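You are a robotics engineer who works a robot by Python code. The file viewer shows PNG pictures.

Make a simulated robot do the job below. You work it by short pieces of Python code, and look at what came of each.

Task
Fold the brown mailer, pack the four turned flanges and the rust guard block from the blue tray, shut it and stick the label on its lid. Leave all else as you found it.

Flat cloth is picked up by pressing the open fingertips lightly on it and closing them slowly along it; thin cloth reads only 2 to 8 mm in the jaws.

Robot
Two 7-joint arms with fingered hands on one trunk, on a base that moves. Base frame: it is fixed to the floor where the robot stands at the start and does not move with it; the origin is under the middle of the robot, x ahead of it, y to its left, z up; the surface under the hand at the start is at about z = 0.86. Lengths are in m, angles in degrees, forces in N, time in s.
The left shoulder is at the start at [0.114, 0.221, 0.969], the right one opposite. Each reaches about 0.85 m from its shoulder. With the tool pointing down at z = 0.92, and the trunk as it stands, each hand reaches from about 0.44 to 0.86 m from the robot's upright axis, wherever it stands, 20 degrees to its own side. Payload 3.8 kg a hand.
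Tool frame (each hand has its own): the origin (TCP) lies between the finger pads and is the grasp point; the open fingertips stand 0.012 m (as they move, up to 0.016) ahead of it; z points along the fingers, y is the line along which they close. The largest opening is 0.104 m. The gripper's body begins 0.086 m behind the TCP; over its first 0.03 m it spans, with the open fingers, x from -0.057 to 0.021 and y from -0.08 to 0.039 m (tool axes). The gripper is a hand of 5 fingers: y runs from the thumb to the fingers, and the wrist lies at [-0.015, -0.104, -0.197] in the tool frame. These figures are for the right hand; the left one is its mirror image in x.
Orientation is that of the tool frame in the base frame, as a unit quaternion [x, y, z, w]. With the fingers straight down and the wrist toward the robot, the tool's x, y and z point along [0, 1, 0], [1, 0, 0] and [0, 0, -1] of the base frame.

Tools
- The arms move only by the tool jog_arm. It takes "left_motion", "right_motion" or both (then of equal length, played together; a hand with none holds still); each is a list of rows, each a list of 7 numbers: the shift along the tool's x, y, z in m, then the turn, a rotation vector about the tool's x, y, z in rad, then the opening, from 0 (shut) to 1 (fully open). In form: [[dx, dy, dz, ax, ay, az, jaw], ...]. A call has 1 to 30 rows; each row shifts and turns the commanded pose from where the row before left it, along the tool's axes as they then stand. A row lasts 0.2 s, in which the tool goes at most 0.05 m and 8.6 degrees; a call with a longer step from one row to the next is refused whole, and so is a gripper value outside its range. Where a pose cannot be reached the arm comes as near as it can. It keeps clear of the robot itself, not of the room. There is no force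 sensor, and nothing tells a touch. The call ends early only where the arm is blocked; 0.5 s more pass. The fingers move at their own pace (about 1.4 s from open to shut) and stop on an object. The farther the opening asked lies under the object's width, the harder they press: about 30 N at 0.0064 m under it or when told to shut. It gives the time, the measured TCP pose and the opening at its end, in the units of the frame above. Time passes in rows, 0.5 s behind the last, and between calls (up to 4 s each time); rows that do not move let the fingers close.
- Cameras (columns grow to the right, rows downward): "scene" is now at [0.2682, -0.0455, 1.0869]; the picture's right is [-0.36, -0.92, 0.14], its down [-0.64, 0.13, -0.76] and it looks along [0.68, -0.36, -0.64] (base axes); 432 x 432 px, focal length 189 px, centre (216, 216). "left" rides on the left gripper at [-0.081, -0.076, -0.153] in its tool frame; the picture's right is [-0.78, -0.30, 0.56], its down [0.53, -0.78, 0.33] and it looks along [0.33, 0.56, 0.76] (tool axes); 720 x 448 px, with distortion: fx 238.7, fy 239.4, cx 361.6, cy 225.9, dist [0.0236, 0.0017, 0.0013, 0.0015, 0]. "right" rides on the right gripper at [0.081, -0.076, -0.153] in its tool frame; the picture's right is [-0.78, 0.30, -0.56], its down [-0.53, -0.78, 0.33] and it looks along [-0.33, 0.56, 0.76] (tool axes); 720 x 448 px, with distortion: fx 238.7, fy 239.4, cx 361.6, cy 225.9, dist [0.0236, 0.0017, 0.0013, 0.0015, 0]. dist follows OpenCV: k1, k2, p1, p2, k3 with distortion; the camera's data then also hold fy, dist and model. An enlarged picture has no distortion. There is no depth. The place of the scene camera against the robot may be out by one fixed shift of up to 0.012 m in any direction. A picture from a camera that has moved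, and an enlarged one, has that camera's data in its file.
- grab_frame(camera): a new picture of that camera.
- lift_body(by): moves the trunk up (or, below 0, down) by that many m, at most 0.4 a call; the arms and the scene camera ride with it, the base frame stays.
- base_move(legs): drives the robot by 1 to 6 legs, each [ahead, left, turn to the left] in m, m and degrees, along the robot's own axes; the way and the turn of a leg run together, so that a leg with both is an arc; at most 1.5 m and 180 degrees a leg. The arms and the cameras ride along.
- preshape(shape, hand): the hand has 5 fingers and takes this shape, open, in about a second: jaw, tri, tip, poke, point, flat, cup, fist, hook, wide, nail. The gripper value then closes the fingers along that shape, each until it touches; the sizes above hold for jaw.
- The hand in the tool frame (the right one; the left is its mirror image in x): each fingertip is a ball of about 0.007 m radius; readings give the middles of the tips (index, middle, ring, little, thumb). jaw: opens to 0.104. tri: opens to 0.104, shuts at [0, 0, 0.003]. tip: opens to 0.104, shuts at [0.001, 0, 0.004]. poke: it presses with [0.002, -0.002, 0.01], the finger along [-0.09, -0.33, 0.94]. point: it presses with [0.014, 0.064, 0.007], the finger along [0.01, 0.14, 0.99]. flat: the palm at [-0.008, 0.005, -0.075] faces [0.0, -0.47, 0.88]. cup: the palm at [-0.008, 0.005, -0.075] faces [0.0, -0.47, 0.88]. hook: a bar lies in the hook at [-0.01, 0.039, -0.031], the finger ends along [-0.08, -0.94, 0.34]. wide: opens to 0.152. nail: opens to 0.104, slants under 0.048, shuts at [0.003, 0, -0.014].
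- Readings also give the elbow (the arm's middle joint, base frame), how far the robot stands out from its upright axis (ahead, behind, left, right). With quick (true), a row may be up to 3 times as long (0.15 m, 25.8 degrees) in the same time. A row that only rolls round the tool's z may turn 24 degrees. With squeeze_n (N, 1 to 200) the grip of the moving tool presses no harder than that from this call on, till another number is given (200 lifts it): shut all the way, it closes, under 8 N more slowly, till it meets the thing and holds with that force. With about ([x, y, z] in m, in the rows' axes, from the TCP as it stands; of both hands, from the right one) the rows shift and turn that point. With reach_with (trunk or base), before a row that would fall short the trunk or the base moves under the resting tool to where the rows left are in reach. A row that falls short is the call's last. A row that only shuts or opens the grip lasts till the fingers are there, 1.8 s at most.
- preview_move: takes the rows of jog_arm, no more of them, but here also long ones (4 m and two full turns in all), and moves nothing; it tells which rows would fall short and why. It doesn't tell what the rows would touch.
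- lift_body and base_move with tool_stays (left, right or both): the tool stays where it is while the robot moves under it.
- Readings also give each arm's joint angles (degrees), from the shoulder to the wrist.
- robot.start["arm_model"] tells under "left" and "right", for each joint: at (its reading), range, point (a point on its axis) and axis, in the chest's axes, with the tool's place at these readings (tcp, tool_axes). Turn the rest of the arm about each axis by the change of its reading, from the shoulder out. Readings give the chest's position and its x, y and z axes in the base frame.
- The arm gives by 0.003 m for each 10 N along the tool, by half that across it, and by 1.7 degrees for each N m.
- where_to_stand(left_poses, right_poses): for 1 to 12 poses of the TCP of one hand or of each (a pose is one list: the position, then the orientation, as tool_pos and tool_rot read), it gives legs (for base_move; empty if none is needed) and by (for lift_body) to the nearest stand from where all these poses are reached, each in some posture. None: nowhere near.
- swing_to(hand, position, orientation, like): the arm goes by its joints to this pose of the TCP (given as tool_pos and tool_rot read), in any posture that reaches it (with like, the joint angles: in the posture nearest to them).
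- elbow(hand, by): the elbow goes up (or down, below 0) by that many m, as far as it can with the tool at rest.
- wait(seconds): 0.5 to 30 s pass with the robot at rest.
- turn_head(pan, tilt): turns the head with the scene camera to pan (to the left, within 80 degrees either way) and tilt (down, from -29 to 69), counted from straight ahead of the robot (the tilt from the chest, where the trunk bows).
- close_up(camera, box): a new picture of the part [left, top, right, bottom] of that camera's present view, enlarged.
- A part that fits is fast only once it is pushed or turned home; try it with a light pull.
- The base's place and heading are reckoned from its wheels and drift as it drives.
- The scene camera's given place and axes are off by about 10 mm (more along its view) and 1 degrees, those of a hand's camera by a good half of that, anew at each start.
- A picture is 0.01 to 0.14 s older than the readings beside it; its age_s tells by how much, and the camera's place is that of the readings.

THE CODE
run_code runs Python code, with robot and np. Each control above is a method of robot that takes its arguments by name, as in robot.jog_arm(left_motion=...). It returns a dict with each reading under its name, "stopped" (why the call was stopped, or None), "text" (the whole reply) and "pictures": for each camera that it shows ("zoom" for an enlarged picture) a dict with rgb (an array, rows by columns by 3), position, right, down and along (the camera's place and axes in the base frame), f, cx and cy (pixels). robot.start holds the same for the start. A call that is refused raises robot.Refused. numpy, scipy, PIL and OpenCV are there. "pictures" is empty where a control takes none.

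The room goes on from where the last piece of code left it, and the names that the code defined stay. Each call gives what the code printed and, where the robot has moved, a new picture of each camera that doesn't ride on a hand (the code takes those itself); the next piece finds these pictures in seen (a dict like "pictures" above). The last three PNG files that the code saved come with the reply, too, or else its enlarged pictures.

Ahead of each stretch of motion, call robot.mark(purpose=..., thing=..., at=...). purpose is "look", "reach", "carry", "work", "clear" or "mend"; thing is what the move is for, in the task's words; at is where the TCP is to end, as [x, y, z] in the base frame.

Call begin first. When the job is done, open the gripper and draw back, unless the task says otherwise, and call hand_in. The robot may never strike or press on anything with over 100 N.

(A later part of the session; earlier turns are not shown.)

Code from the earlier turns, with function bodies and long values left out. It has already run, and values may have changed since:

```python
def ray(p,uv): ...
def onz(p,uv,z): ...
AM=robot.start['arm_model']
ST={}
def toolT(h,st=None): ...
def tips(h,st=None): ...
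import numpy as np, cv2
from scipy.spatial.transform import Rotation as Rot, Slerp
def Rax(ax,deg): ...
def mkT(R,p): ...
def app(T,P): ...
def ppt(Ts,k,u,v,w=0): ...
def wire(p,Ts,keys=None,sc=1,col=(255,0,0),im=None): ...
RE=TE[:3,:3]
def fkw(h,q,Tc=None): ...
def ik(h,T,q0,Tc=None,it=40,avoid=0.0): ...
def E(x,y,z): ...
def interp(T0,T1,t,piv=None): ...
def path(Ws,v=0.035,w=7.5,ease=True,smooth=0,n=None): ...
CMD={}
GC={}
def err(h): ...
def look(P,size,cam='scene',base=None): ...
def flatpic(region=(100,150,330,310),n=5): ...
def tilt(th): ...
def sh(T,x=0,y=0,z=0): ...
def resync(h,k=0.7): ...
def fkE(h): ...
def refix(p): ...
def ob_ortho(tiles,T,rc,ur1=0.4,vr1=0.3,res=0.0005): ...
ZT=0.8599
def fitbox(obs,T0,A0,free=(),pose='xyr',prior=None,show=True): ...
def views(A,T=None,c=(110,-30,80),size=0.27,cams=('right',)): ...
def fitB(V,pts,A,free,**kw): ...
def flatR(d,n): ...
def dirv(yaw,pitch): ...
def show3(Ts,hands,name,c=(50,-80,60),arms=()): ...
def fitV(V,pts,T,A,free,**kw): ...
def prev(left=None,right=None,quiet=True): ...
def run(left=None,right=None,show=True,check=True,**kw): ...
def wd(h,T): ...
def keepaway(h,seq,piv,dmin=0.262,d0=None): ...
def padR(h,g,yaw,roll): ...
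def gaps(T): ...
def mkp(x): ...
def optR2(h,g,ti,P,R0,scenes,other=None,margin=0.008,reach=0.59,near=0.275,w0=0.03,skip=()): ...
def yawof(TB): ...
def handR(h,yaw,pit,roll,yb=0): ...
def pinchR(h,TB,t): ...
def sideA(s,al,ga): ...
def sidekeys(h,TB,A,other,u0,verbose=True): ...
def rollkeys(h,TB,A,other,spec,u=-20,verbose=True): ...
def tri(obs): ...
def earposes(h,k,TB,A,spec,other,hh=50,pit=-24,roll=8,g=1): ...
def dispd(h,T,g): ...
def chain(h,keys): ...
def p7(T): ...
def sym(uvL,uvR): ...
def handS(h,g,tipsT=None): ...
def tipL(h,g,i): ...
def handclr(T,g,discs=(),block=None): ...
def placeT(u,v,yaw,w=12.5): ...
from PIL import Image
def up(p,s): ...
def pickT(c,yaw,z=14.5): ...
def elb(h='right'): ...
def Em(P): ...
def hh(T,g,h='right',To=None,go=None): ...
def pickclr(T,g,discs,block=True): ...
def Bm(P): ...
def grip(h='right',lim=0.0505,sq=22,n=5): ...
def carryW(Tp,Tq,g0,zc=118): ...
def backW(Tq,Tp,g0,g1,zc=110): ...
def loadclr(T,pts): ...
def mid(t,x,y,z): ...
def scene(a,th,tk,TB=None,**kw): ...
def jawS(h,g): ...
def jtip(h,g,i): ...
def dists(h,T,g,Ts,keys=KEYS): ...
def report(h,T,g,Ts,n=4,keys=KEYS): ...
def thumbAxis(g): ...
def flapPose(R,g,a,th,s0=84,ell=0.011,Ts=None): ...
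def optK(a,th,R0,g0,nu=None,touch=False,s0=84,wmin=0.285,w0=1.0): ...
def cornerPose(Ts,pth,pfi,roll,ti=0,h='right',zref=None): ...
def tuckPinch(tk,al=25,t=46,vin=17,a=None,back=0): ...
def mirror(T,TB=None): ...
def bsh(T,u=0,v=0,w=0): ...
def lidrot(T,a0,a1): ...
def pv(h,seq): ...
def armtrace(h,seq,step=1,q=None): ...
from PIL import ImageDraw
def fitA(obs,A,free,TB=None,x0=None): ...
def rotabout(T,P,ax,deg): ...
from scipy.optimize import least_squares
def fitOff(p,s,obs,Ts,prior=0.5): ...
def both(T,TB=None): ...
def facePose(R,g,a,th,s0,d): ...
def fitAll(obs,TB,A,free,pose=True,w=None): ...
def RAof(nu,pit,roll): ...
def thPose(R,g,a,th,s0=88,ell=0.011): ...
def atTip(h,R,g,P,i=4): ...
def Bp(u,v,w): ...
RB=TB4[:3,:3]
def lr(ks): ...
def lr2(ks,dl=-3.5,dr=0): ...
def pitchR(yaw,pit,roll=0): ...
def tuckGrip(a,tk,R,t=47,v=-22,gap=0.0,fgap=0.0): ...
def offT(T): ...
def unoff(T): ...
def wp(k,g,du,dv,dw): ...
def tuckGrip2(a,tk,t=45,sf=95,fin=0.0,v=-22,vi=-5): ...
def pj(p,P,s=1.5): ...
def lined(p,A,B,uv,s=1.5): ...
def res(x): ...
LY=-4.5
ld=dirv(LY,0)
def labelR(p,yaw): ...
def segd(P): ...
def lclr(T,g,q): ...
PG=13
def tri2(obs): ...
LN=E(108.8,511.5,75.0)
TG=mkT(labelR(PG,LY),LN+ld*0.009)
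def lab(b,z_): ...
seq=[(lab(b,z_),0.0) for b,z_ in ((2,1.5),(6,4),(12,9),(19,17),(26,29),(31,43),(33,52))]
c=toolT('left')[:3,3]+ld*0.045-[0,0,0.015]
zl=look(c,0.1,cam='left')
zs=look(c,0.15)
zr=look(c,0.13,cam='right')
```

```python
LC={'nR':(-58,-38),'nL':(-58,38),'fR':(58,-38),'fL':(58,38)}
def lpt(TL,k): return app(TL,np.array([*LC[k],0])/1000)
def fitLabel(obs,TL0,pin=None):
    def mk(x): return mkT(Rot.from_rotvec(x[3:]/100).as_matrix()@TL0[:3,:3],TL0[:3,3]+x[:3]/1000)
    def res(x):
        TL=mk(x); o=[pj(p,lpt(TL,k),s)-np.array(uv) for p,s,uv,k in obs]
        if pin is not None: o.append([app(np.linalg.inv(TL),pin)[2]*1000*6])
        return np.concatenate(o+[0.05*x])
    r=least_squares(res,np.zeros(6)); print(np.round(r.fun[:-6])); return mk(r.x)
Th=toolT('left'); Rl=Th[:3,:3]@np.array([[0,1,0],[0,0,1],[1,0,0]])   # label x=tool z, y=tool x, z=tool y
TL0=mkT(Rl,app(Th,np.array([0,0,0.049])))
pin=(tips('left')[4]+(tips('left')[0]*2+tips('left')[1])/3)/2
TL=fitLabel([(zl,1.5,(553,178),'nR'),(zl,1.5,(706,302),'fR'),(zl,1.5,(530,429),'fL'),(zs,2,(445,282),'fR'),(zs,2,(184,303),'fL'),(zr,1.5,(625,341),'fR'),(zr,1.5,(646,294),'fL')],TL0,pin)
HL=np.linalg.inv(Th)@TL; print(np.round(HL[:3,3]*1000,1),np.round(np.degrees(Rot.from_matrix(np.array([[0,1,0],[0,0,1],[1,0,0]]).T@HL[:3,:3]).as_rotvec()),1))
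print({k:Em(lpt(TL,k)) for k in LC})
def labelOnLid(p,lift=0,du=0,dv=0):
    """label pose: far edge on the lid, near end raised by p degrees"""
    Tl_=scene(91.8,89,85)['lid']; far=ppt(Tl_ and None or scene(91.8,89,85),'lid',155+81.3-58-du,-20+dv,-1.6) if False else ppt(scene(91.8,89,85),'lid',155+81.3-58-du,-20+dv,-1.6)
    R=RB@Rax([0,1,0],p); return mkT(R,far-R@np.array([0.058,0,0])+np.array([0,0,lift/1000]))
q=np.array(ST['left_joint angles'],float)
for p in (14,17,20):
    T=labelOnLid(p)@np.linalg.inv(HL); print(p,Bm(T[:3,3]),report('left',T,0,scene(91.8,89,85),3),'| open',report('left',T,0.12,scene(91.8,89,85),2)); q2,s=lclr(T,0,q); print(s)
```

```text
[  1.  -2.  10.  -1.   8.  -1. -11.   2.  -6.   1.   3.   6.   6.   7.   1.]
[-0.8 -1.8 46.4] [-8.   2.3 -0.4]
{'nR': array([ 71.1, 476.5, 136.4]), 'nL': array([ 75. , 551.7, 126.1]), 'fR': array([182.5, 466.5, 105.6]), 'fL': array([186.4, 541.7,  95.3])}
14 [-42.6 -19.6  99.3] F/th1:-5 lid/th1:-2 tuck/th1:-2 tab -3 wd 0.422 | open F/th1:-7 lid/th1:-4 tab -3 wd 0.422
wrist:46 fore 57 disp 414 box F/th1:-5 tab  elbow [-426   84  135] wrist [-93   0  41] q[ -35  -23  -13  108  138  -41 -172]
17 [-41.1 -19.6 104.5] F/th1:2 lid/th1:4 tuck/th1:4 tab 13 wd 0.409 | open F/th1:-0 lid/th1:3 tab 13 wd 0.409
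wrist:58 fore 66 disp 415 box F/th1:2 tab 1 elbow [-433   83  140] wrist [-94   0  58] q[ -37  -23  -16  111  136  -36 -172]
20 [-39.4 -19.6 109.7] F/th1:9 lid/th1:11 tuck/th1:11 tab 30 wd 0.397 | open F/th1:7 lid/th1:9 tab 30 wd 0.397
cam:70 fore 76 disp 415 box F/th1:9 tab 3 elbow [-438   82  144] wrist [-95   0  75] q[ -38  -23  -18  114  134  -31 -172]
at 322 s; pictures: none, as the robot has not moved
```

```python
PP=19; HLi=np.linalg.inv(HL); TPL=labelOnLid(PP)@HLi; THov=labelOnLid(PP,lift=22)@HLi
T0=CMD['left']; a=Em(T0[:3,3]); b=Em(THov[:3,3]); print(a,b)
W=[(T0,0),(mkT(interp(T0,THov,0.15)[:3,:3],E(92,440,150)),0),(mkT(interp(T0,THov,0.8)[:3,:3],E(118,90,160)),0),(THov,0)]
sl=path(W,v=0.042,smooth=2); q=np.array(ST['left_joint angles'],float)
for T,g in sl+[(TPL,0)]:
    q,s=lclr(T,g,q); TLk=T@HL; print(s,min(Em(lpt(TLk,k))[2] for k in LC))
r=pv('left',sl+[(TPL,0),(bsh(TPL,u=-35,w=0),0.2),(bsh(TPL,u=-60,v=60,w=30),0.2)]); print(r['text'])
```

```text
[ 84.9 513.4 127. ] [123.6 -19.1 131.6]
wrist:93 fore 103 disp 41 box oL/cam:325 ta elbow [-352  284   87] wrist [-127  525   76] q[ -15   12   49   97  140  -52 -106] 100.4
wrist:100 fore 106 disp 48 box oL/cam:288 ta elbow [-365  259   85] wrist [-123  483   87] q[ -17    7   46  106  137  -47 -106] 109.4
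wrist:103 fore 107 disp 57 box oL/cam:253 ta elbow [-376  234   84] wrist [-121  442   93] q[ -19    2   43  113  134  -44 -108] 113.8
wrist:106 fore 108 disp 84 box oL/cam:219 ta elbow [-386  209   86] wrist [-118  400   98] q[ -22   -3   38  119  131  -40 -110] 117.6
wrist:107 fore 109 disp 106 box oL/cam:189 ta elbow [-394  183   90] wrist [-115  357  102] q[ -24   -7   33  124  128  -37 -112] 119.7
wrist:108 fore 108 disp 136 box oL/cam:162 ta elbow [-401  156   97] wrist [-112  315  104] q[ -26  -12   27  128  124  -35 -116] 120.8
wrist:108 fore 108 disp 170 box oL/th1:125 ta elbow [-406  129  106] wrist [-110  272  107] q[ -28  -17   20  131  120  -33 -120] 121.9
wrist:108 fore 108 disp 208 box oL/th1:90 tab elbow [-410  101  118] wrist [-107  230  109] q[ -30  -22   13  132  117  -32 -125] 123.0
wrist:108 fore 108 disp 246 box oL/th1:62 tab elbow [-420   92  127] wrist [-104  187  111] q[ -33  -23    4  133  119  -28 -135] 123.4
wrist:106 fore 106 disp 284 box oL/th1:48 tab elbow [-426   88  133] wrist [-102  145  111] q[ -35  -23   -4  131  125  -25 -149] 121.6
wrist:103 fore 103 disp 323 box F/th1:48 tab  elbow [-428   84  136] wrist [-100  103  109] q[ -35  -23  -11  128  134  -22 -165] 118.6
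wrist:98 fore 98 disp 361 box F/th1:42 tab  elbow [-431   82  139] wrist [-97  61 104] q[ -36  -23  -16  124  137  -24 -172] 112.5
cam:89 fore 90 disp 399 box F/th1:33 tab  elbow [-438   81  145] wrist [-96  20  96] q[ -38  -23  -19  119  134  -28 -172] 102.8
cam:84 fore 87 disp 418 box F/th1:28 tab  elbow [-442   81  148] wrist [-95   0  91] q[ -39  -23  -20  116  133  -30 -172] 97.6
cam:66 fore 72 disp 415 box F/th1:6 tab 2 elbow [-436   82  143] wrist [-95   0  69] q[ -38  -23  -17  113  135  -33 -172] 75.6
left left hand would fall short: row 10, 11, 12, 13, 14, 15, 16, 17 (row 10: the arm would meet the robot's body; short by 0.004 m and 0.0 degrees; another posture of the arm reaches the last pose; with reach_with the robot looks for a place from which the rows are in reach)
left fingertips at the last pose, as now bent (base frame): [[0.488, -0.086, 1.003], [0.491, -0.07, 1.004], [0.492, -0.052, 1.005], [0.485, -0.035, 1.011], [0.485, -0.078, 0.994]]
left hand would fall short: row 10, 11, 12, 13, 14, 15, 16, 17 (row 10: the arm would meet the robot's body; short by 0.004 m and 0.0 degrees; another posture of the arm reaches the last pose; with reach_with the robot looks for a place from which the rows are in reach)
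left fingertips at the last pose, as now bent (base frame): [[0.488, -0.086, 1.003], [0.491, -0.07, 1.004], [0.492, -0.052, 1.005], [0.485, -0.035, 1.011], [0.485, -0.078, 0.994]]
at 322 s; pictures: scene
```

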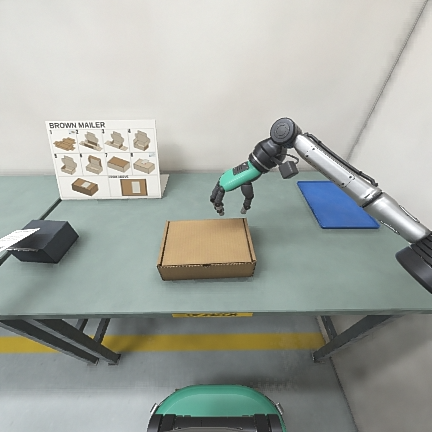

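```python
rng=np.random.default_rng(0); RNG=np.array(AM['left']['range'])
def sols(h,T,n=120):
    o=[]
    for _ in range(n):
        q0=np.array([rng.uniform(-40,70),rng.uniform(-10,80),rng.uniform(-70,70),100,rng.uniform(-160,160),rng.uniform(-70,70),rng.uniform(-170,170)])
        q,e=ik(h,T,q0,it=60)
        if e<1e-3: o.append((Em(fkw(h,q)[1][3]),q))
    return o
for nm,T in (('start',T0),('mid',sl[6][0]),('end',TPL)):
    o=sols('left',T); print(nm)
    for br in (-1,1):
        oo=sorted([x for x in o if np.sign(x[1][5])==br],key=lambda x:x[1][1]); 
        for e,q in oo[::max(1,len(oo)//7)]: print('  ',e.astype(int),np.round(q).astype(int))
        print()
```

```text
start
   [-174  219   87] [ 25  -3  84  92  93 -88 -89]
   [-275  250   70] [  2   4  64  92 117 -68 -95]
   [-308  269   75] [ -5   8  57  92 127 -62 -99]
   [-344  296   89] [ -13   14   50   92  141  -55 -107]
   [-376  332  114] [ -22   22   43   92  159  -50 -118]
   [-382  341  122] [ -24   24   41   92  164  -49 -121]
   [-403  399  178] [ -37   39   32   92 -164  -49 -143]
   [-396  440  230] [ -47   51   27   92 -141  -55 -157]

   [-223  229   73] [ 14   0  74  92 -76  78  89]
   [-319  276   78] [ -7  10  55  92 -49  59  79]
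   [-364  317  103] [-19  19  46  92 -29  51  67]
   [-398  376  154] [-32  33  36  92   3  48  46]
   [-403  406  187] [-38  41  31  92  20  49  34]
   [-388  453  250] [-51  56  25  92  47  58  18]
   [-371  470  279] [-57  63  24  92  57  64  13]
   [-239  494  375] [-31 100 -36  92  95  95   5]

mid
   [-391  101  108] [ -25  -23   23  131  113  -38 -116]
   [-391  101  108] [ -25  -23   23  131  113  -38 -116]
   [-400  116  107] [ -27  -20   22  131  117  -35 -118]
   [-431  198  108] [ -32   -3   14  131  146  -23 -140]
   [-427  350  152] [ -38   29    5  131 -130  -28  149]
   [-296  484  277] [-26  76 -22 131 -90 -68 129]
   [-276  489  291] [-14  81 -36 131 -87 -73 130]
   [-258  491  304] [ 12  84 -63 131 -85 -77 130]

   [-391  101  108] [-25 -23  23 131 -67  38  65]
   [-404  124  106] [-28 -18  21 131 -61  34  61]
   [-429  189  107] [-32  -4  15 131 -38  24  44]
   [-438  248  117] [-35   8  11 131  -5  20  15]
   [-439  280  125] [-36  14   9 131  15  20  -2]
   [-429  344  149] [-38  28   5 131  47  27 -30]
   [-362  449  222] [-38  58  -5 131  79  51 -49]
   [-266  490  298] [ -2  83 -49 131  94  75 -50]

end
   [-397  126  102] [ -26  -13  -28  111 -164  -28  129]
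   [-397  126  102] [ -26  -13  -28  111 -164  -28  129]
   [-353  203   76] [ -15    4  -39  111 -127  -38  102]
   [-342  217   73] [ -12    6  -41  111 -122  -41   99]
   [-316  243   71] [  -7   12  -46  111 -113  -47   95]
   [-284  269   74] [   0   18  -53  111 -105  -54   91]
   [-254  288   80] [  6  22 -60 111 -99 -61  90]
   [-228  300   88] [ 12  25 -66 111 -94 -66  89]

   [-409   79  128] [-31 -23 -23 111 -13  27 -28]
   [-409   79  128] [-31 -23 -23 111 -13  27 -28]
   [-408   89  122] [-30 -21 -24 111  -6  27 -33]
   [-393  137   97] [-24 -10 -29 111  22  29 -56]
   [-351  207   75] [-14   4 -39 111  54  39 -79]
   [-299  258   72] [ -4  15 -50 111  71  51 -87]
   [-270  278   76] [  3  20 -56 111  78  57 -90]
   [-200  310   98] [ 19  27 -73 111  91  72 -91]
at 322 s; pictures: none, as the robot has not moved
```

```python
def dip(T,deg): return mkT(Rax(RE[:,1],deg)@T[:3,:3],T[:3,3])
def carryL(d1,d2,z1=175,z2=185):
    W=[(T0,0),(dip(mkT(interp(T0,THov,0.1)[:3,:3],E(85,455,160)),d1*0.3),0),(dip(mkT(interp(T0,THov,0.45)[:3,:3],E(100,270,z1)),d1),0),(dip(mkT(interp(T0,THov,0.8)[:3,:3],E(115,70,z2)),d2),0),(dip(bsh(THov,w=14),d2*0.2),0),(THov,0)]
    return path(W,v=0.04,smooth=2)
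for d1,d2 in ((20,15),(30,22),(40,28)):
    sl=carryL(d1,d2); q=np.array(ST['left_joint angles'],float); print(d1,d2,len(sl),[int(min(Em(lpt(T@HL,k))[2] for k in LC)) for T,g in sl],min(wd('left',T) for T,g in sl))
    armtrace('left',sl,3)
    r=pv('left',sl+[(TPL,0),(bsh(TPL,u=-35,w=0),0.2),(bsh(TPL,u=-50,v=80,w=30),0.2)])
```

```text
20 15 16 [100, 108, 110, 112, 112, 111, 111, 113, 115, 118, 120, 120, 118, 113, 105, 97] 0.23076605387244983
0 [ -16   13   49   98  139  -51 -104] 0.0000 elbow [-358.2  290.4   91. ] wrist [-130.3  528.5   86.1]
3 [-32  11  39 126 126 -26 -92] 0.0001 elbow [-426.8  278.7  117.3] wrist [-130.4  419.1  152.2]
6 [-49  39  22 144 119  17 -82] 0.0000 elbow [-437.1  398.6  206.6] wrist [-121.6  303.7  192.2]
9 [ -24   50  -15  144  126   45 -103] 0.0383 elbow [-345.7  421.4  174.6] wrist [-113.1  187.7  201. ]
12 [  -6   28  -42  136  107   49 -112] 0.0001 elbow [-306.5  324.9   94.4] wrist [-105.5   74.9  170.5]
15 [  1  18 -54 115  79  54 -93] 0.0000 elbow [-279.4  272.4   75.1] wrist [-95.3  -0.4  91.5]
left left hand would fall short: row 8, 9, 10, 11, 12, 13 (row 8: joint 4 at its end (1 is at the shoulder); short by 0.032 m and 1.0 degrees; another posture of the arm reaches the last pose; with reach_with the robot looks for a place from which the rows are in reach)
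left fingertips at the last pose, as now bent (base frame): [[0.502, -0.069, 1.003], [0.505, -0.053, 1.004], [0.506, -0.035, 1.005], [0.499, -0.018, 1.011], [0.499, -0.06, 0.994]]
30 22 16 [99, 104, 103, 103, 101, 100, 99, 101, 103, 107, 109, 111, 109, 107, 102, 97] 0.21329872316097057
0 [ -17   13   49   99  139  -50 -103] 0.0000 elbow [-361.1  292.2   92.5] wrist [-131.1  528.3   89.6]
3 [-38  20  39 129 123 -18 -83] 0.0000 elbow [-444.4  320.6  146.8] wrist [-130.4  417.5  174.3]
6 [-66  60  38 144 139  32 -82] 0.0372 elbow [-393.8  466.4  294.2] wrist [-115.7  300.5  226.9]
9 [-59 112  26 144 150  81 -68] 0.0676 elbow [-160.9  469.9  392.1] wrist [-107.5  182.8  232.8]
12 [-66 147  40 139 163 115 -58] 0.1049 elbow [-32.3 345.8 426.5] wrist [-104.4   70.2  185.6]
15 [-66 147  47 128 142 115 -74] 0.2655 elbow [-31.9 343.7 429.1] wrist [-95.3  -0.4  91.5]
left left hand would fall short: row 7, 8, 9, 10, 11, 12, 13, 14, 15 (row 7: joint 4 at its end (1 is at the shoulder); short by 0.029 m and 2.0 degrees; another posture of the arm reaches the last pose; with reach_with the robot looks for a place from which the rows are in reach)
left fingertips at the last pose, as now bent (base frame): [[0.502, -0.069, 1.003], [0.505, -0.053, 1.005], [0.506, -0.035, 1.005], [0.499, -0.018, 1.012], [0.499, -0.061, 0.994]]
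40 28 17 [97, 100, 97, 95, 92, 90, 88, 90, 93, 96, 100, 102, 104, 103, 102, 100, 97] 0.20636745820139218
0 [ -17   14   49   99  138  -49 -103] 0.0000 elbow [-363.4  294.2   93.8] wrist [-131.7  528.7   92.3]
3 [-46  29  41 131 121 -11 -73] 0.0000 elbow [-453.6  364.   185.7] wrist [-128.8  420.7  193. ]
6 [ -66   61   48  144  164   31 -101] 0.0572 elbow [-388.5  469.9  299.8] wrist [-106.5  306.2  256.5]
9 [-61  99  37 144 163  69 -81] 0.0935 elbow [-212.8  489.3  365.5] wrist [-98.4 191.  262.7]
12 [-66 147  43 143 164 106 -61] 0.0626 elbow [-32.1 344.8 427.7] wrist [-101.5   83.3  219.3]
15 [-66 147  47 129 149 115 -70] 0.2404 elbow [-31.9 343.7 429.2] wrist [-97.4   1.1 113.5]
16 [-66 147  47 128 142 115 -74] 0.2655 elbow [-31.9 343.7 429.1] wrist [-95.3  -0.4  91.5]
left left hand would fall short: row 7, 8, 9, 10, 11, 12, 13, 14, 15, 16, 17, 18, 19, 20 (row 7: joint 1, 4 at its end (1 is at the shoulder); short by 0.038 m and 4.0 degrees; another posture of the arm reaches the last pose; with reach_with the robot looks for a place from which the rows are in reach)
left fingertips at the last pose, as now bent (base frame): [[0.502, -0.069, 1.003], [0.505, -0.053, 1.005], [0.506, -0.035, 1.005], [0.499, -0.018, 1.012], [0.499, -0.061, 0.994]]
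at 322 s; pictures: scene
```

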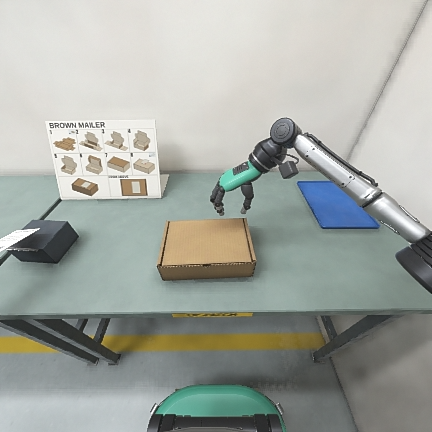

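```python
def carryL(d1,d2,x1=170,x2=165,z1=160,z2=172):
    W=[(T0,0),(dip(mkT(interp(T0,THov,0.1)[:3,:3],E(110,450,152)),d1*0.3),0),(dip(mkT(interp(T0,THov,0.45)[:3,:3],E(x1,300,z1)),d1),0),(dip(mkT(interp(T0,THov,0.75)[:3,:3],E(x2,130,z2)),d2),0),(dip(bsh(THov,v=20,w=12),d2*0.25),0),(THov,0)]
    return path(W,v=0.04,smooth=2)
for args in ((18,14),(22,16,180,175),(14,10)):
    sl=carryL(*args); print(args,len(sl),[int(min(Em(lpt(T@HL,k))[2] for k in LC)) for T,g in sl],min(wd('left',T) for T,g in sl),min(hh(T,0,'left')[0] for T,g in sl))
    armtrace('left',sl,3)
    r=pv('left',sl+[(TPL,0),(bsh(TPL,u=-35,w=0),0.2),(bsh(TPL,u=-30,v=80,w=30),0.2)])
print(Em(tips('right')[0]),Em(tips('right')[4]))
```

```text
(18, 14) 16 [98, 103, 103, 103, 102, 101, 101, 103, 106, 108, 110, 110, 108, 105, 101, 97] 0.28834651543464707 60
0 [ -15   13   49   97  139  -51 -105] 0.0000 elbow [-352.2  291.1   89.6] wrist [-123.6  528.5   82.2]
3 [-24  15  34 119 125 -24 -94] 0.0001 elbow [-389.6  293.9  103.3] wrist [-88.6 423.8 138.9]
6 [-31  45  12 132 122  19 -83] 0.0000 elbow [-371.8  416.6  180. ] wrist [-58.6 313.7 173.6]
9 [ -12   46  -18  136  125   39 -100] 0.0000 elbow [-311.   409.2  153. ] wrist [-57.8 199.4 177.2]
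12 [  -5   29  -39  130  103   45 -105] 0.0000 elbow [-298.1  327.5   94.9] wrist [-77.9  87.8 147.3]
15 [  0  17 -53 115  78  53 -93] 0.0000 elbow [-284.5  268.9   74.3] wrist [-95.3  -0.4  91.5]
left ok
(22, 16, 180, 175) 16 [97, 101, 100, 99, 98, 96, 96, 98, 102, 105, 107, 107, 106, 104, 101, 97] 0.29022711414406915 60
0 [ -15   13   49   97  139  -50 -105] 0.0000 elbow [-353.3  291.8   90.1] wrist [-123.8  528.3   83.6]
3 [-26  19  33 120 124 -21 -90] 0.0001 elbow [-393.5  312.8  112.5] wrist [-84.9 423.8 147.7]
6 [-32  58  11 132 129  27 -80] 0.0000 elbow [-344.5  454.7  222.3] wrist [-48.4 314.1 186.7]
9 [ -5  54 -24 136 132  46 -98] 0.0001 elbow [-280.4  432.2  176.1] wrist [-47.7 198.9 187.1]
12 [   1   33  -43  130  109   51 -105] 0.0000 elbow [-270.3  347.1  104.5] wrist [-73.1  87.3 152.4]
15 [  4  21 -57 115  82  58 -94] 0.0000 elbow [-263.   283.    78.4] wrist [-95.3  -0.4  91.5]
left ok
(14, 10) 16 [98, 104, 106, 106, 107, 106, 107, 109, 112, 114, 116, 115, 112, 107, 103, 97] 0.29777985721545336 60
0 [ -15   13   49   97  139  -51 -105] 0.0000 elbow [-351.2  290.5   89.1] wrist [-123.3  528.5   81. ]
3 [-22  12  35 118 126 -28 -98] 0.0001 elbow [-382.3  279.3   95.7] wrist [-87.9 423.7 130.3]
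6 [-27  30  13 130 116   7 -87] 0.0000 elbow [-384.9  354.8  131.5] wrist [-58.9 313.7 159.3]
9 [ -17   34  -12  134  116   28 -101] 0.0000 elbow [-342.4  360.9  120.4] wrist [-58.  199.4 162.5]
12 [ -12   20  -32  129   93   35 -102] 0.0000 elbow [-334.1  287.6   84.3] wrist [-77.3  87.9 137.9]
15 [ -7  12 -47 115  71  46 -91] 0.0000 elbow [-314.8  244.7   71.8] wrist [-95.3  -0.4  91.5]
left ok
[201.5 -40.9 138.5] [ 208.2 -101.3  139.2]
at 322 s; pictures: scene
```

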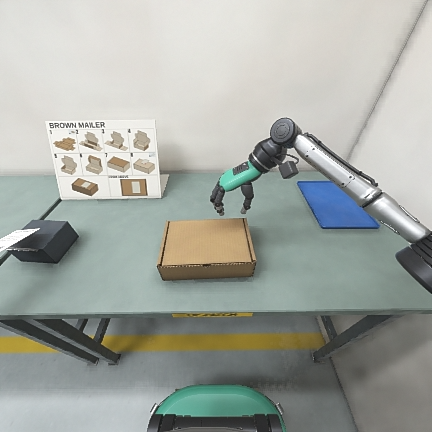

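```python
sl=carryL(18,14); S,N=jawS('right',GC['right']); PR_=app(CMD['right'],S[:,:3])
def labd(TL,P,r_):
    L=app(np.linalg.inv(TL),P); return (np.linalg.norm(np.c_[np.maximum(np.abs(L[:,:2])-[0.058,0.038],0),L[:,2]],axis=1)-r_).min()*1000
m=min(labd(T@HL,PR_,S[:,3]) for T,g in sl); print(m); assert m>12
r=run(left=sl); print(elb('left'))
TLh=toolT('left')@HL; c=TLh[:3,3]
def drawL(p,s,TLs,name):
    im=Image.fromarray(wire(p,scene(91.8,89,85),['lid'],sc=s)); dr=ImageDraw.Draw(im)
    for TL_,col in TLs:
        pts=[tuple(pj(p,lpt(TL_,k),s)) for k in ('nR','fR','fL','nL','nR')]; dr.line(pts,fill=col)
    im.save(name)
zs=look(Bp(0,-10,85),0.17); zl=look(c,0.11,cam='left'); zr=look(Bp(0,-10,85),0.15,cam='right')
drawL(zs,2.5,[(TLh,(0,200,0))],'a.png'); drawL(zl,1.5,[(TLh,(0,200,0))],'b.png'); drawL(zr,1.5,[(TLh,(0,200,0))],'c.png')
```

```text
19.197507719082996
every row is in reach
left off(E mm) [-0.9  2.9  0.4] rot(E deg) [-0.1 -0.2 -0.1] grip 0.0001 [-2.6, 16.5, -50.7, 115.1, 75.6, 50.7, -92.0]
right off(E mm) [-0.1  0.3 -0.2] rot(E deg) [ 0.1 -0.1 -0.1] grip 0.0428 [66.5, 28.4, -52.2, 81.2, 89.3, -82.9, -47.9]
[-295.  265.   77.]
at 326 s; pictures: scene, a.png, b.png, c.png
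```

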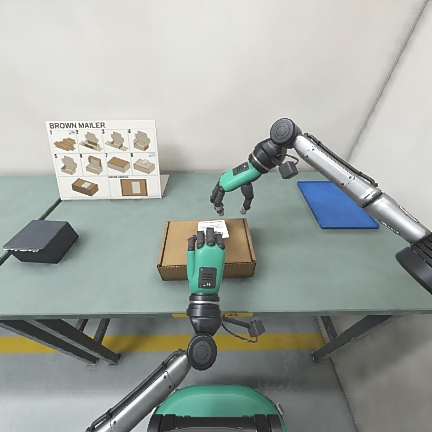

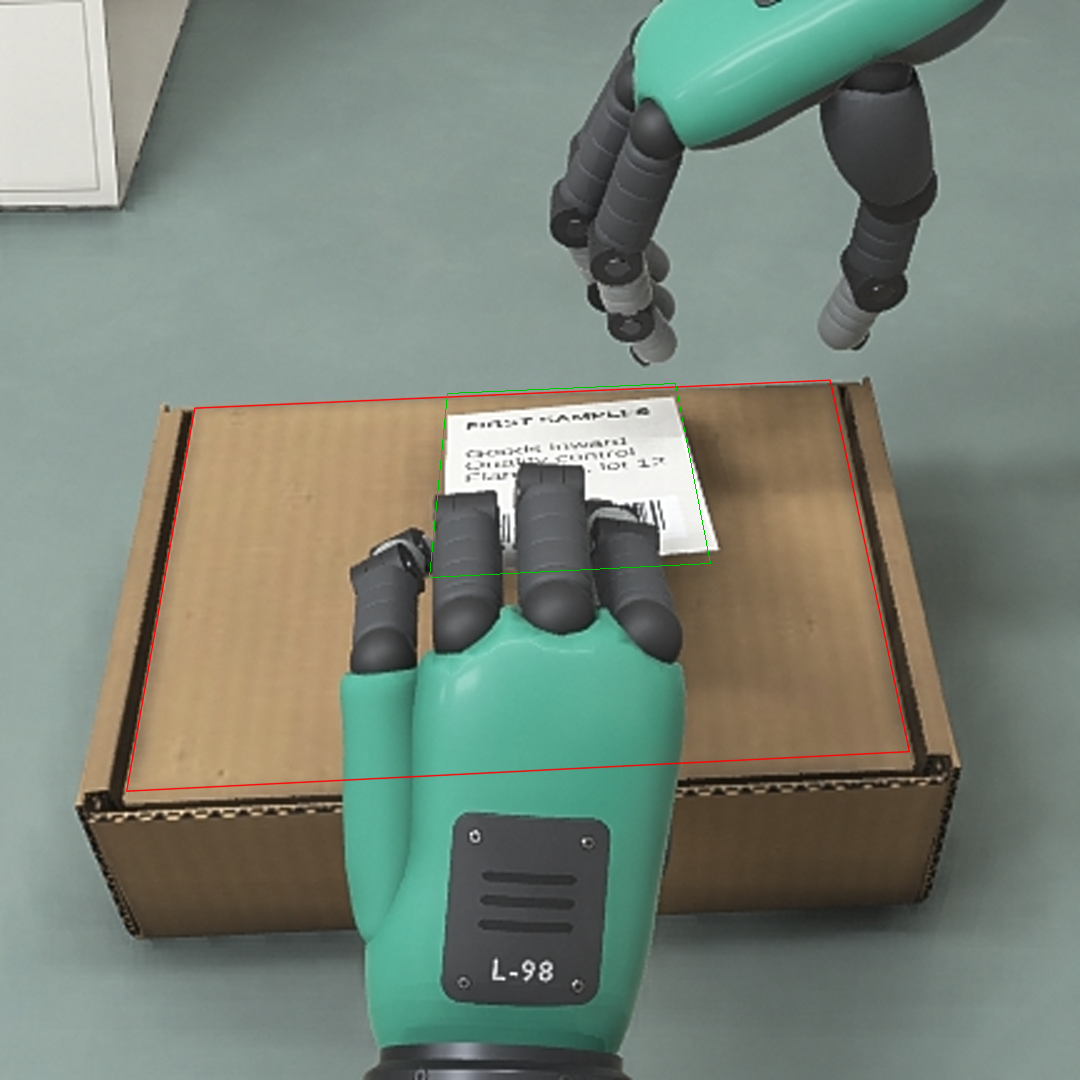

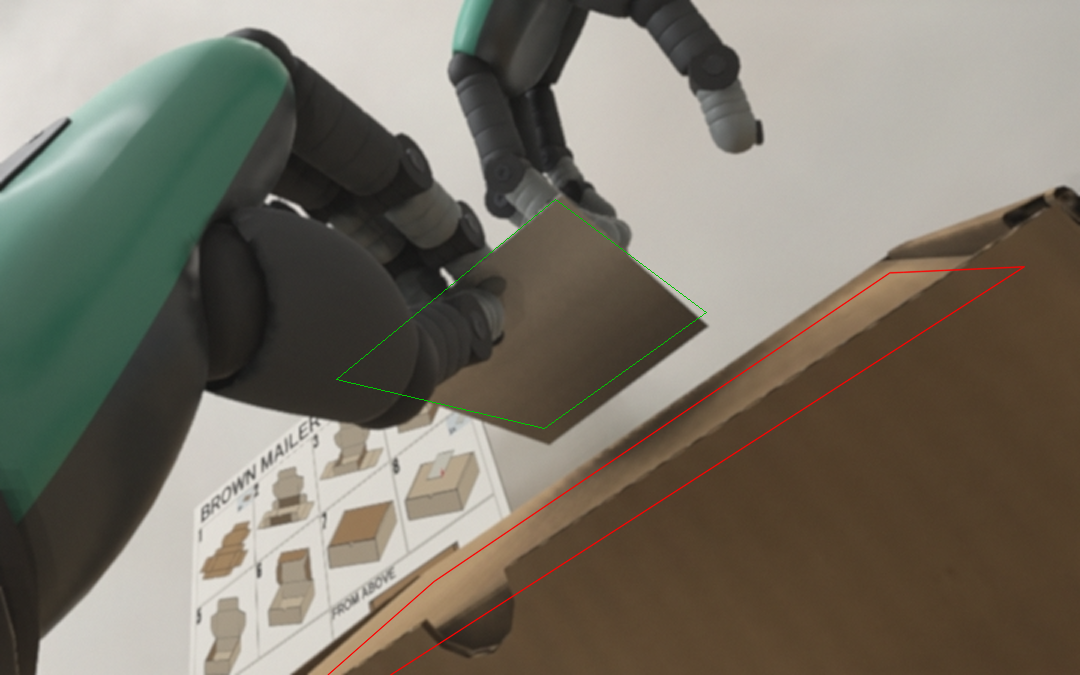

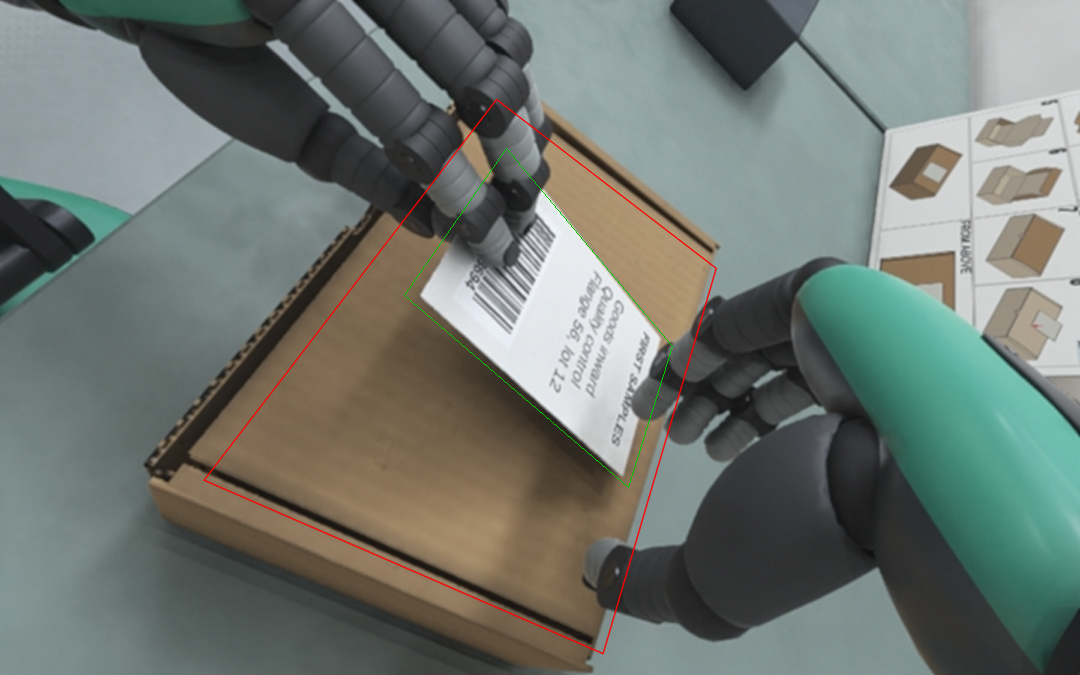

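```python
def camoff(p,s,obs):
    def res(x): return np.r_[np.concatenate([pj(p,Bp(*q)+RB@x/1000,s)-np.array(uv) for uv,q in obs]),0.7*x]
    r=least_squares(res,[0.,0,0]); print(np.round(r.x,1),np.round(r.fun[:-3])); p2=dict(p); p2['position']=np.array(p['position'])-RB@r.x/1000; return p2
zs2=camoff(zs,2.5,[((163,407),(80.5,124.6,75)),((869,380),(80.5,-124.6,75)),((77,808),(-80.5,124.6,75)),((959,765),(-80.5,-124.6,75)),((135,937),(-82,123,0)),((924,902),(-82,-123,0))])
zr2=camoff(zr,1.5,[((148,480),(-80.5,-124.6,75)),((592,660),(80.5,-124.6,75)),((718,246),(80.5,124.6,75))])
TL=fitLabel([(zs2,2.5,(447,415),'fL'),(zs2,2.5,(675,396),'fR'),(zs2,2.5,(718,549),'nR'),(zr2,1.5,(420,296),'nR'),(zr2,1.5,(623,475),'fR'),(zl,1.5,(557,198),'nR'),(zl,1.5,(708,326),'fR'),(zl,1.5,(549,444),'fL')],TLh)
print({k:Bm(lpt(TL,k)) for k in LC}); print(np.round(np.degrees(Rot.from_matrix(RB.T@TL[:3,:3]).as_euler('xyz')),1))
TL_b=fitLabel([(zs2,2.5,(447,415),'fL'),(zs2,2.5,(675,396),'fR'),(zs2,2.5,(718,549),'nR'),(zr2,1.5,(420,296),'nR'),(zr2,1.5,(623,475),'fR')],TLh)
print({k:Bm(lpt(TL_b,k)) for k in LC}); print(np.round(np.degrees(Rot.from_matrix(RB.T@TL_b[:3,:3]).as_euler('xyz')),1))
for nm,a_,b_ in (('lid FR',(917,768),(190,457)),('lid BR',(838,384),(592,640))): print(nm,Bm(E(*tri2([(zs2,np.array(a_)/2.5),(zr2,np.array(b_)/1.5)])[0])))
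print([Bm(P) for P in tips('left')])
```

```text
[ 2.4 -0.9 -2.1] [-2. -1. -3. -5.  2. -0.  0. -2.  3.  7. -0.  0.]
[-2.5  6.4 -1.6] [ 2. -2. -2.  5. -1. -4.]
[ 0. -4. -3. -4. -1. -1. -3. -8. -0. -2.  5. -3.  5.  2.  2.  4.]
{'nR': array([-47.5, -56.4, 135.1]), 'nL': array([-50.3,  19.5, 133.4]), 'fR': array([ 59.8, -53.5,  91.2]), 'fL': array([57.1, 22.4, 89.6])}
[-1.4 22.2  1.6]
[ 2. -0. -3. -1. -0. -1. -1. -0. -1.  1.]
{'nR': array([-45.8, -57. , 132.8]), 'nL': array([-48.8,  19. , 131.2]), 'fR': array([ 61.2, -53.7,  88.2]), 'fL': array([58.2, 22.2, 86.6])}
[-1.4 22.6  1.7]
lid FR [ -76.9 -113.6   68.2]
lid BR [  80.1 -115.    71.6]
[array([-36. , -23. , 134.3]), array([-35.8,  -7.4, 135.8]), array([-40.1,   9.9, 134.9]), array([-49.9,  25.6, 142.5]), array([-39.8, -15.9, 124.4])]
at 326 s; pictures: none, as the robot has not moved
```

```python
TLm=interp(TL,TL_b,0.5); Hl=np.linalg.inv(TLm)@CMD['left']
def labAt(p,w=72.3,u=58,v=-20):
    R=RB@Rax([0,1,0],p); return mkT(R,Bp(u,v,w)-R@np.array([0.058,0,0]))
TA=labAt(22.4,w=72.3)@Hl
def pivotL(p):  # label turns in the pinch about its far edge; the hand keeps its turn
    pin0=app(TA,np.array([0,0,0.003])); Lp=app(np.linalg.inv(labAt(22.4)),pin0); T=TA.copy(); T[:3,3]+=app(labAt(p),Lp)-pin0; return T
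TB_=pivotL(20.3); Tsh=scene(91.8,89,85)
print(Bm(TB_[:3,3]),report('left',TB_,0,Tsh,3),report('left',TB_,0.15,Tsh,3),report('left',bsh(TB_,u=-15),0.15,Tsh,3))
sl=[(interp(CMD['left'],bsh(TA,w=8),0.5),0),(bsh(TA,w=8),0),(bsh(TA,w=3),0),(TA,0),(pivotL(21.3),0),(TB_,0)]
GR=GC['right']
def pressT(u,v,w,g=GR,yaw=90): return mkT(pitchR(yaw,0),Bp(u,v,w))
TR1=pressT(46,-20,103); sr=path([(CMD['right'],GR),(pressT(45,-28,118),GR),(TR1,GR)],n=6,smooth=1)
print(min(hh(T,g,'right',U,k)[0] for (T,g),(U,k) in zip(sr,sl)),min(labd(U@np.linalg.inv(Hl),app(T,S[:,:3]),S[:,3]) for (T,g),(U,k) in zip(sr,sl)))
r=run(left=sl,right=sr)
zs=look(Bp(0,-10,85),0.17); zl=look(Bp(10,-20,90),0.11,cam='left'); zr=look(Bp(10,-20,80),0.11,cam='right')
up(zs,2.5).save('a.png'); up(zl,1.5).save('b.png'); up(zr,1.5).save('c.png')
```

```text
[-42.5 -21.1 109.8] F/th1:9 lid/th1:11 tuck/th1:11 tab 27 wd 0.395 F/th1:6 lid/th1:8 tuck/th1:8 tab 27 wd 0.395 F/th2:9 F/th1:9 lid/th2:11 tab 27 wd 0.388
59 15.03756962753367
every row is in reach
left off(E mm) [0.3 0.6 1.3] rot(E deg) [-0.1 -0.3 -0. ] grip 0.0001 [-2.1, 18.3, -51.6, 112.6, 73.8, 50.5, -88.1]
right off(E mm) [-1.   0.2  0.2] rot(E deg) [-0.1 -0.   0.2] grip 0.0428 [65.6, 20.2, -55.7, 75.0, 85.4, -79.1, -49.7]
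at 328 s; pictures: scene, a.png, b.png, c.png
```

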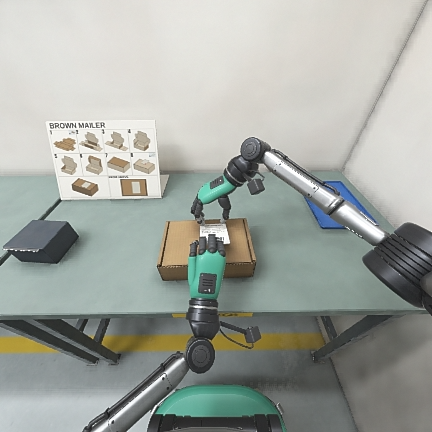

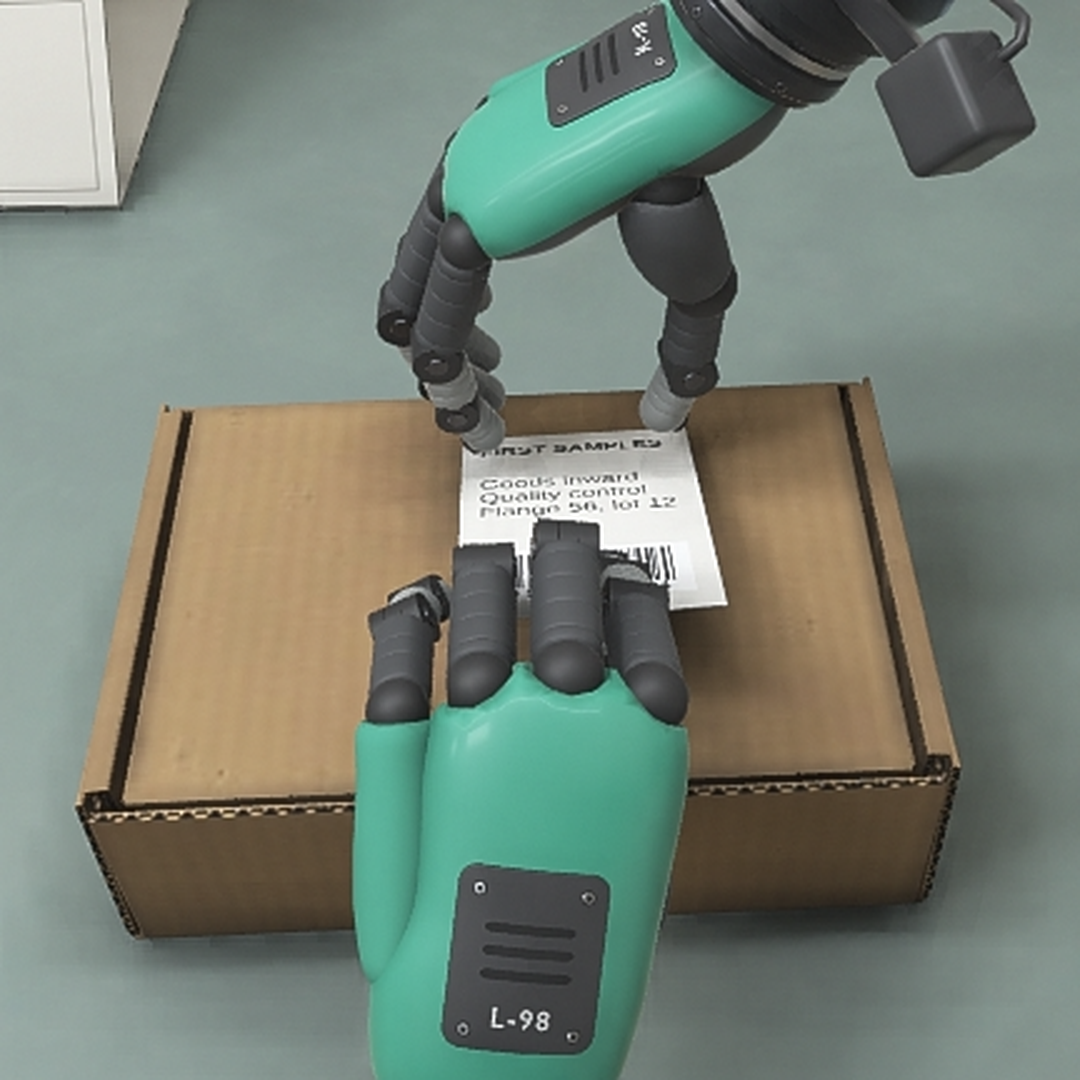

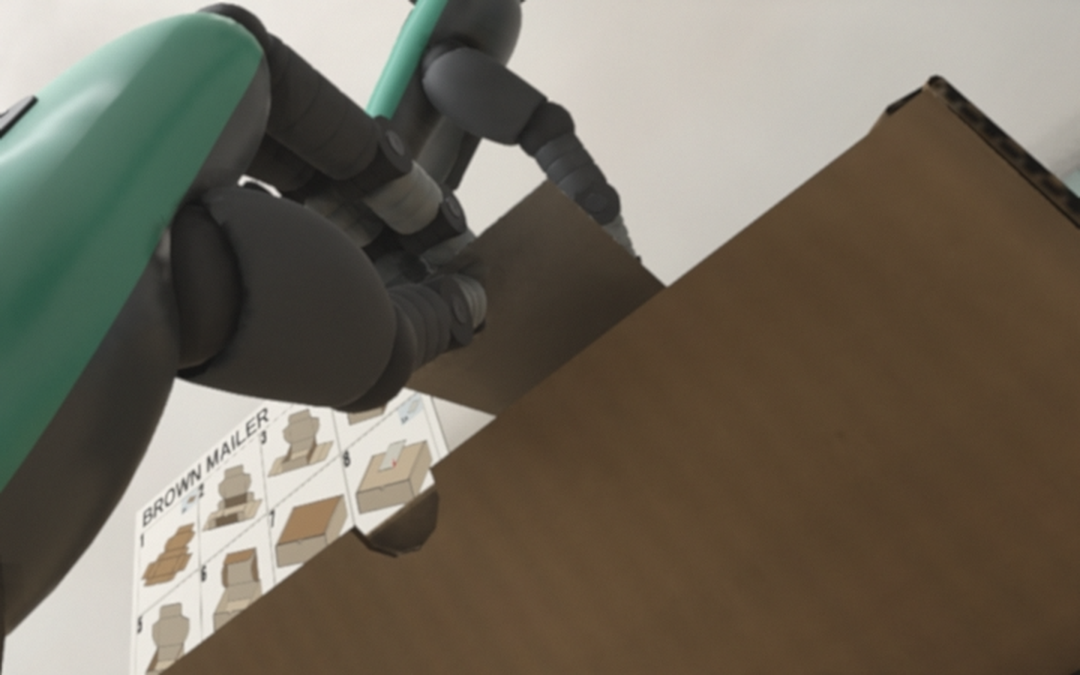

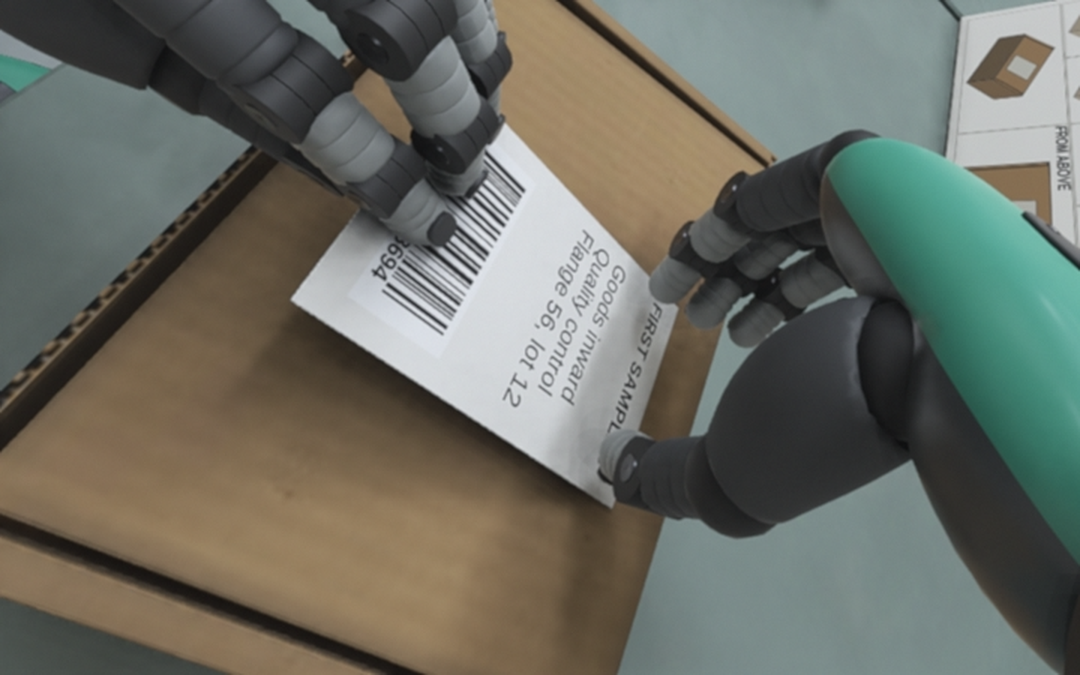

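```python
zs2=camoff(zs,2.5,[((163,407),(80.5,124.6,75)),((869,380),(80.5,-124.6,75)),((77,808),(-80.5,124.6,75)),((959,765),(-80.5,-124.6,75)),((135,937),(-82,123,0)),((924,902),(-82,-123,0))])
zr2=dict(zr); zr2['position']=np.array(zr['position'])-RB@np.array([-2.5,6.4,-1.6])/1000
TLn=fitLabel([(zs2,2.5,(687,428),'fR'),(zs2,2.5,(728,605),'nR'),(zs2,2.5,(462,439),'fL'),(zr2,1.5,(291,299),'nR'),(zr2,1.5,(612,507),'fR')],labAt(20.3))
print({k:Bm(lpt(TLn,k)) for k in LC},np.round(np.degrees(Rot.from_matrix(RB.T@TLn[:3,:3]).as_euler('xyz')),1))
print([Bm(P) for P in tips('right')])
robot.mark(purpose='work',thing='press the label on the lid',at=[float(x) for x in Bp(46,-18,90.5)])
r=run(right=[(pressT(46,-18,w),GR) for w in (98,94,91.5,90.5)]); print([Bm(P) for P in tips('right')])
zs=look(Bp(0,-10,85),0.17); zr=look(Bp(10,-20,80),0.11,cam='right'); up(zs,2.5).save('a.png'); up(zr,1.5).save('c.png')
```

```text
[ 2.3 -1.  -2.1] [-2. -1. -3. -5.  2. -0.  0. -2.  3.  7. -0.  0.]
[-3. -1. -0. -0.  3. -0. -0.  0. -2. -1.]
{'nR': array([-48.5, -60.3, 111.3]), 'nL': array([-49.8,  15.7, 111.5]), 'fR': array([ 61. , -58.3,  73. ]), 'fL': array([59.7, 17.7, 73.2])} [ 0.1 19.3  1. ]
[array([ 38.8,   9.9, 100.1]), array([55.8,  9.7, 98.4]), array([ 72. ,  10.4, 102.2]), array([ 88.5,  12.5, 115.9]), array([ 45.2, -50.4, 101.2])]
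every row is in reach
left off(E mm) [-0.3 -0.9  0.1] rot(E deg) [-0.2 -0.2 -0.1] grip 0.0001 [-2.0, 18.3, -51.6, 112.4, 73.7, 50.6, -88.0]
right off(E mm) [-0.   0.9  3.9] rot(E deg) [ 0.4 -0.2  0.2] grip 0.0434 [64.8, 19.9, -55.8, 74.5, 85.2, -78.2, -50.4]
[array([39.8, 12.6, 91.6]), array([56.8, 12.4, 89.9]), array([73. , 13. , 93.8]), array([ 89.5,  15. , 107.5]), array([ 46.2, -47.8,  92.1])]
at 329 s; pictures: scene, a.png, c.png
```

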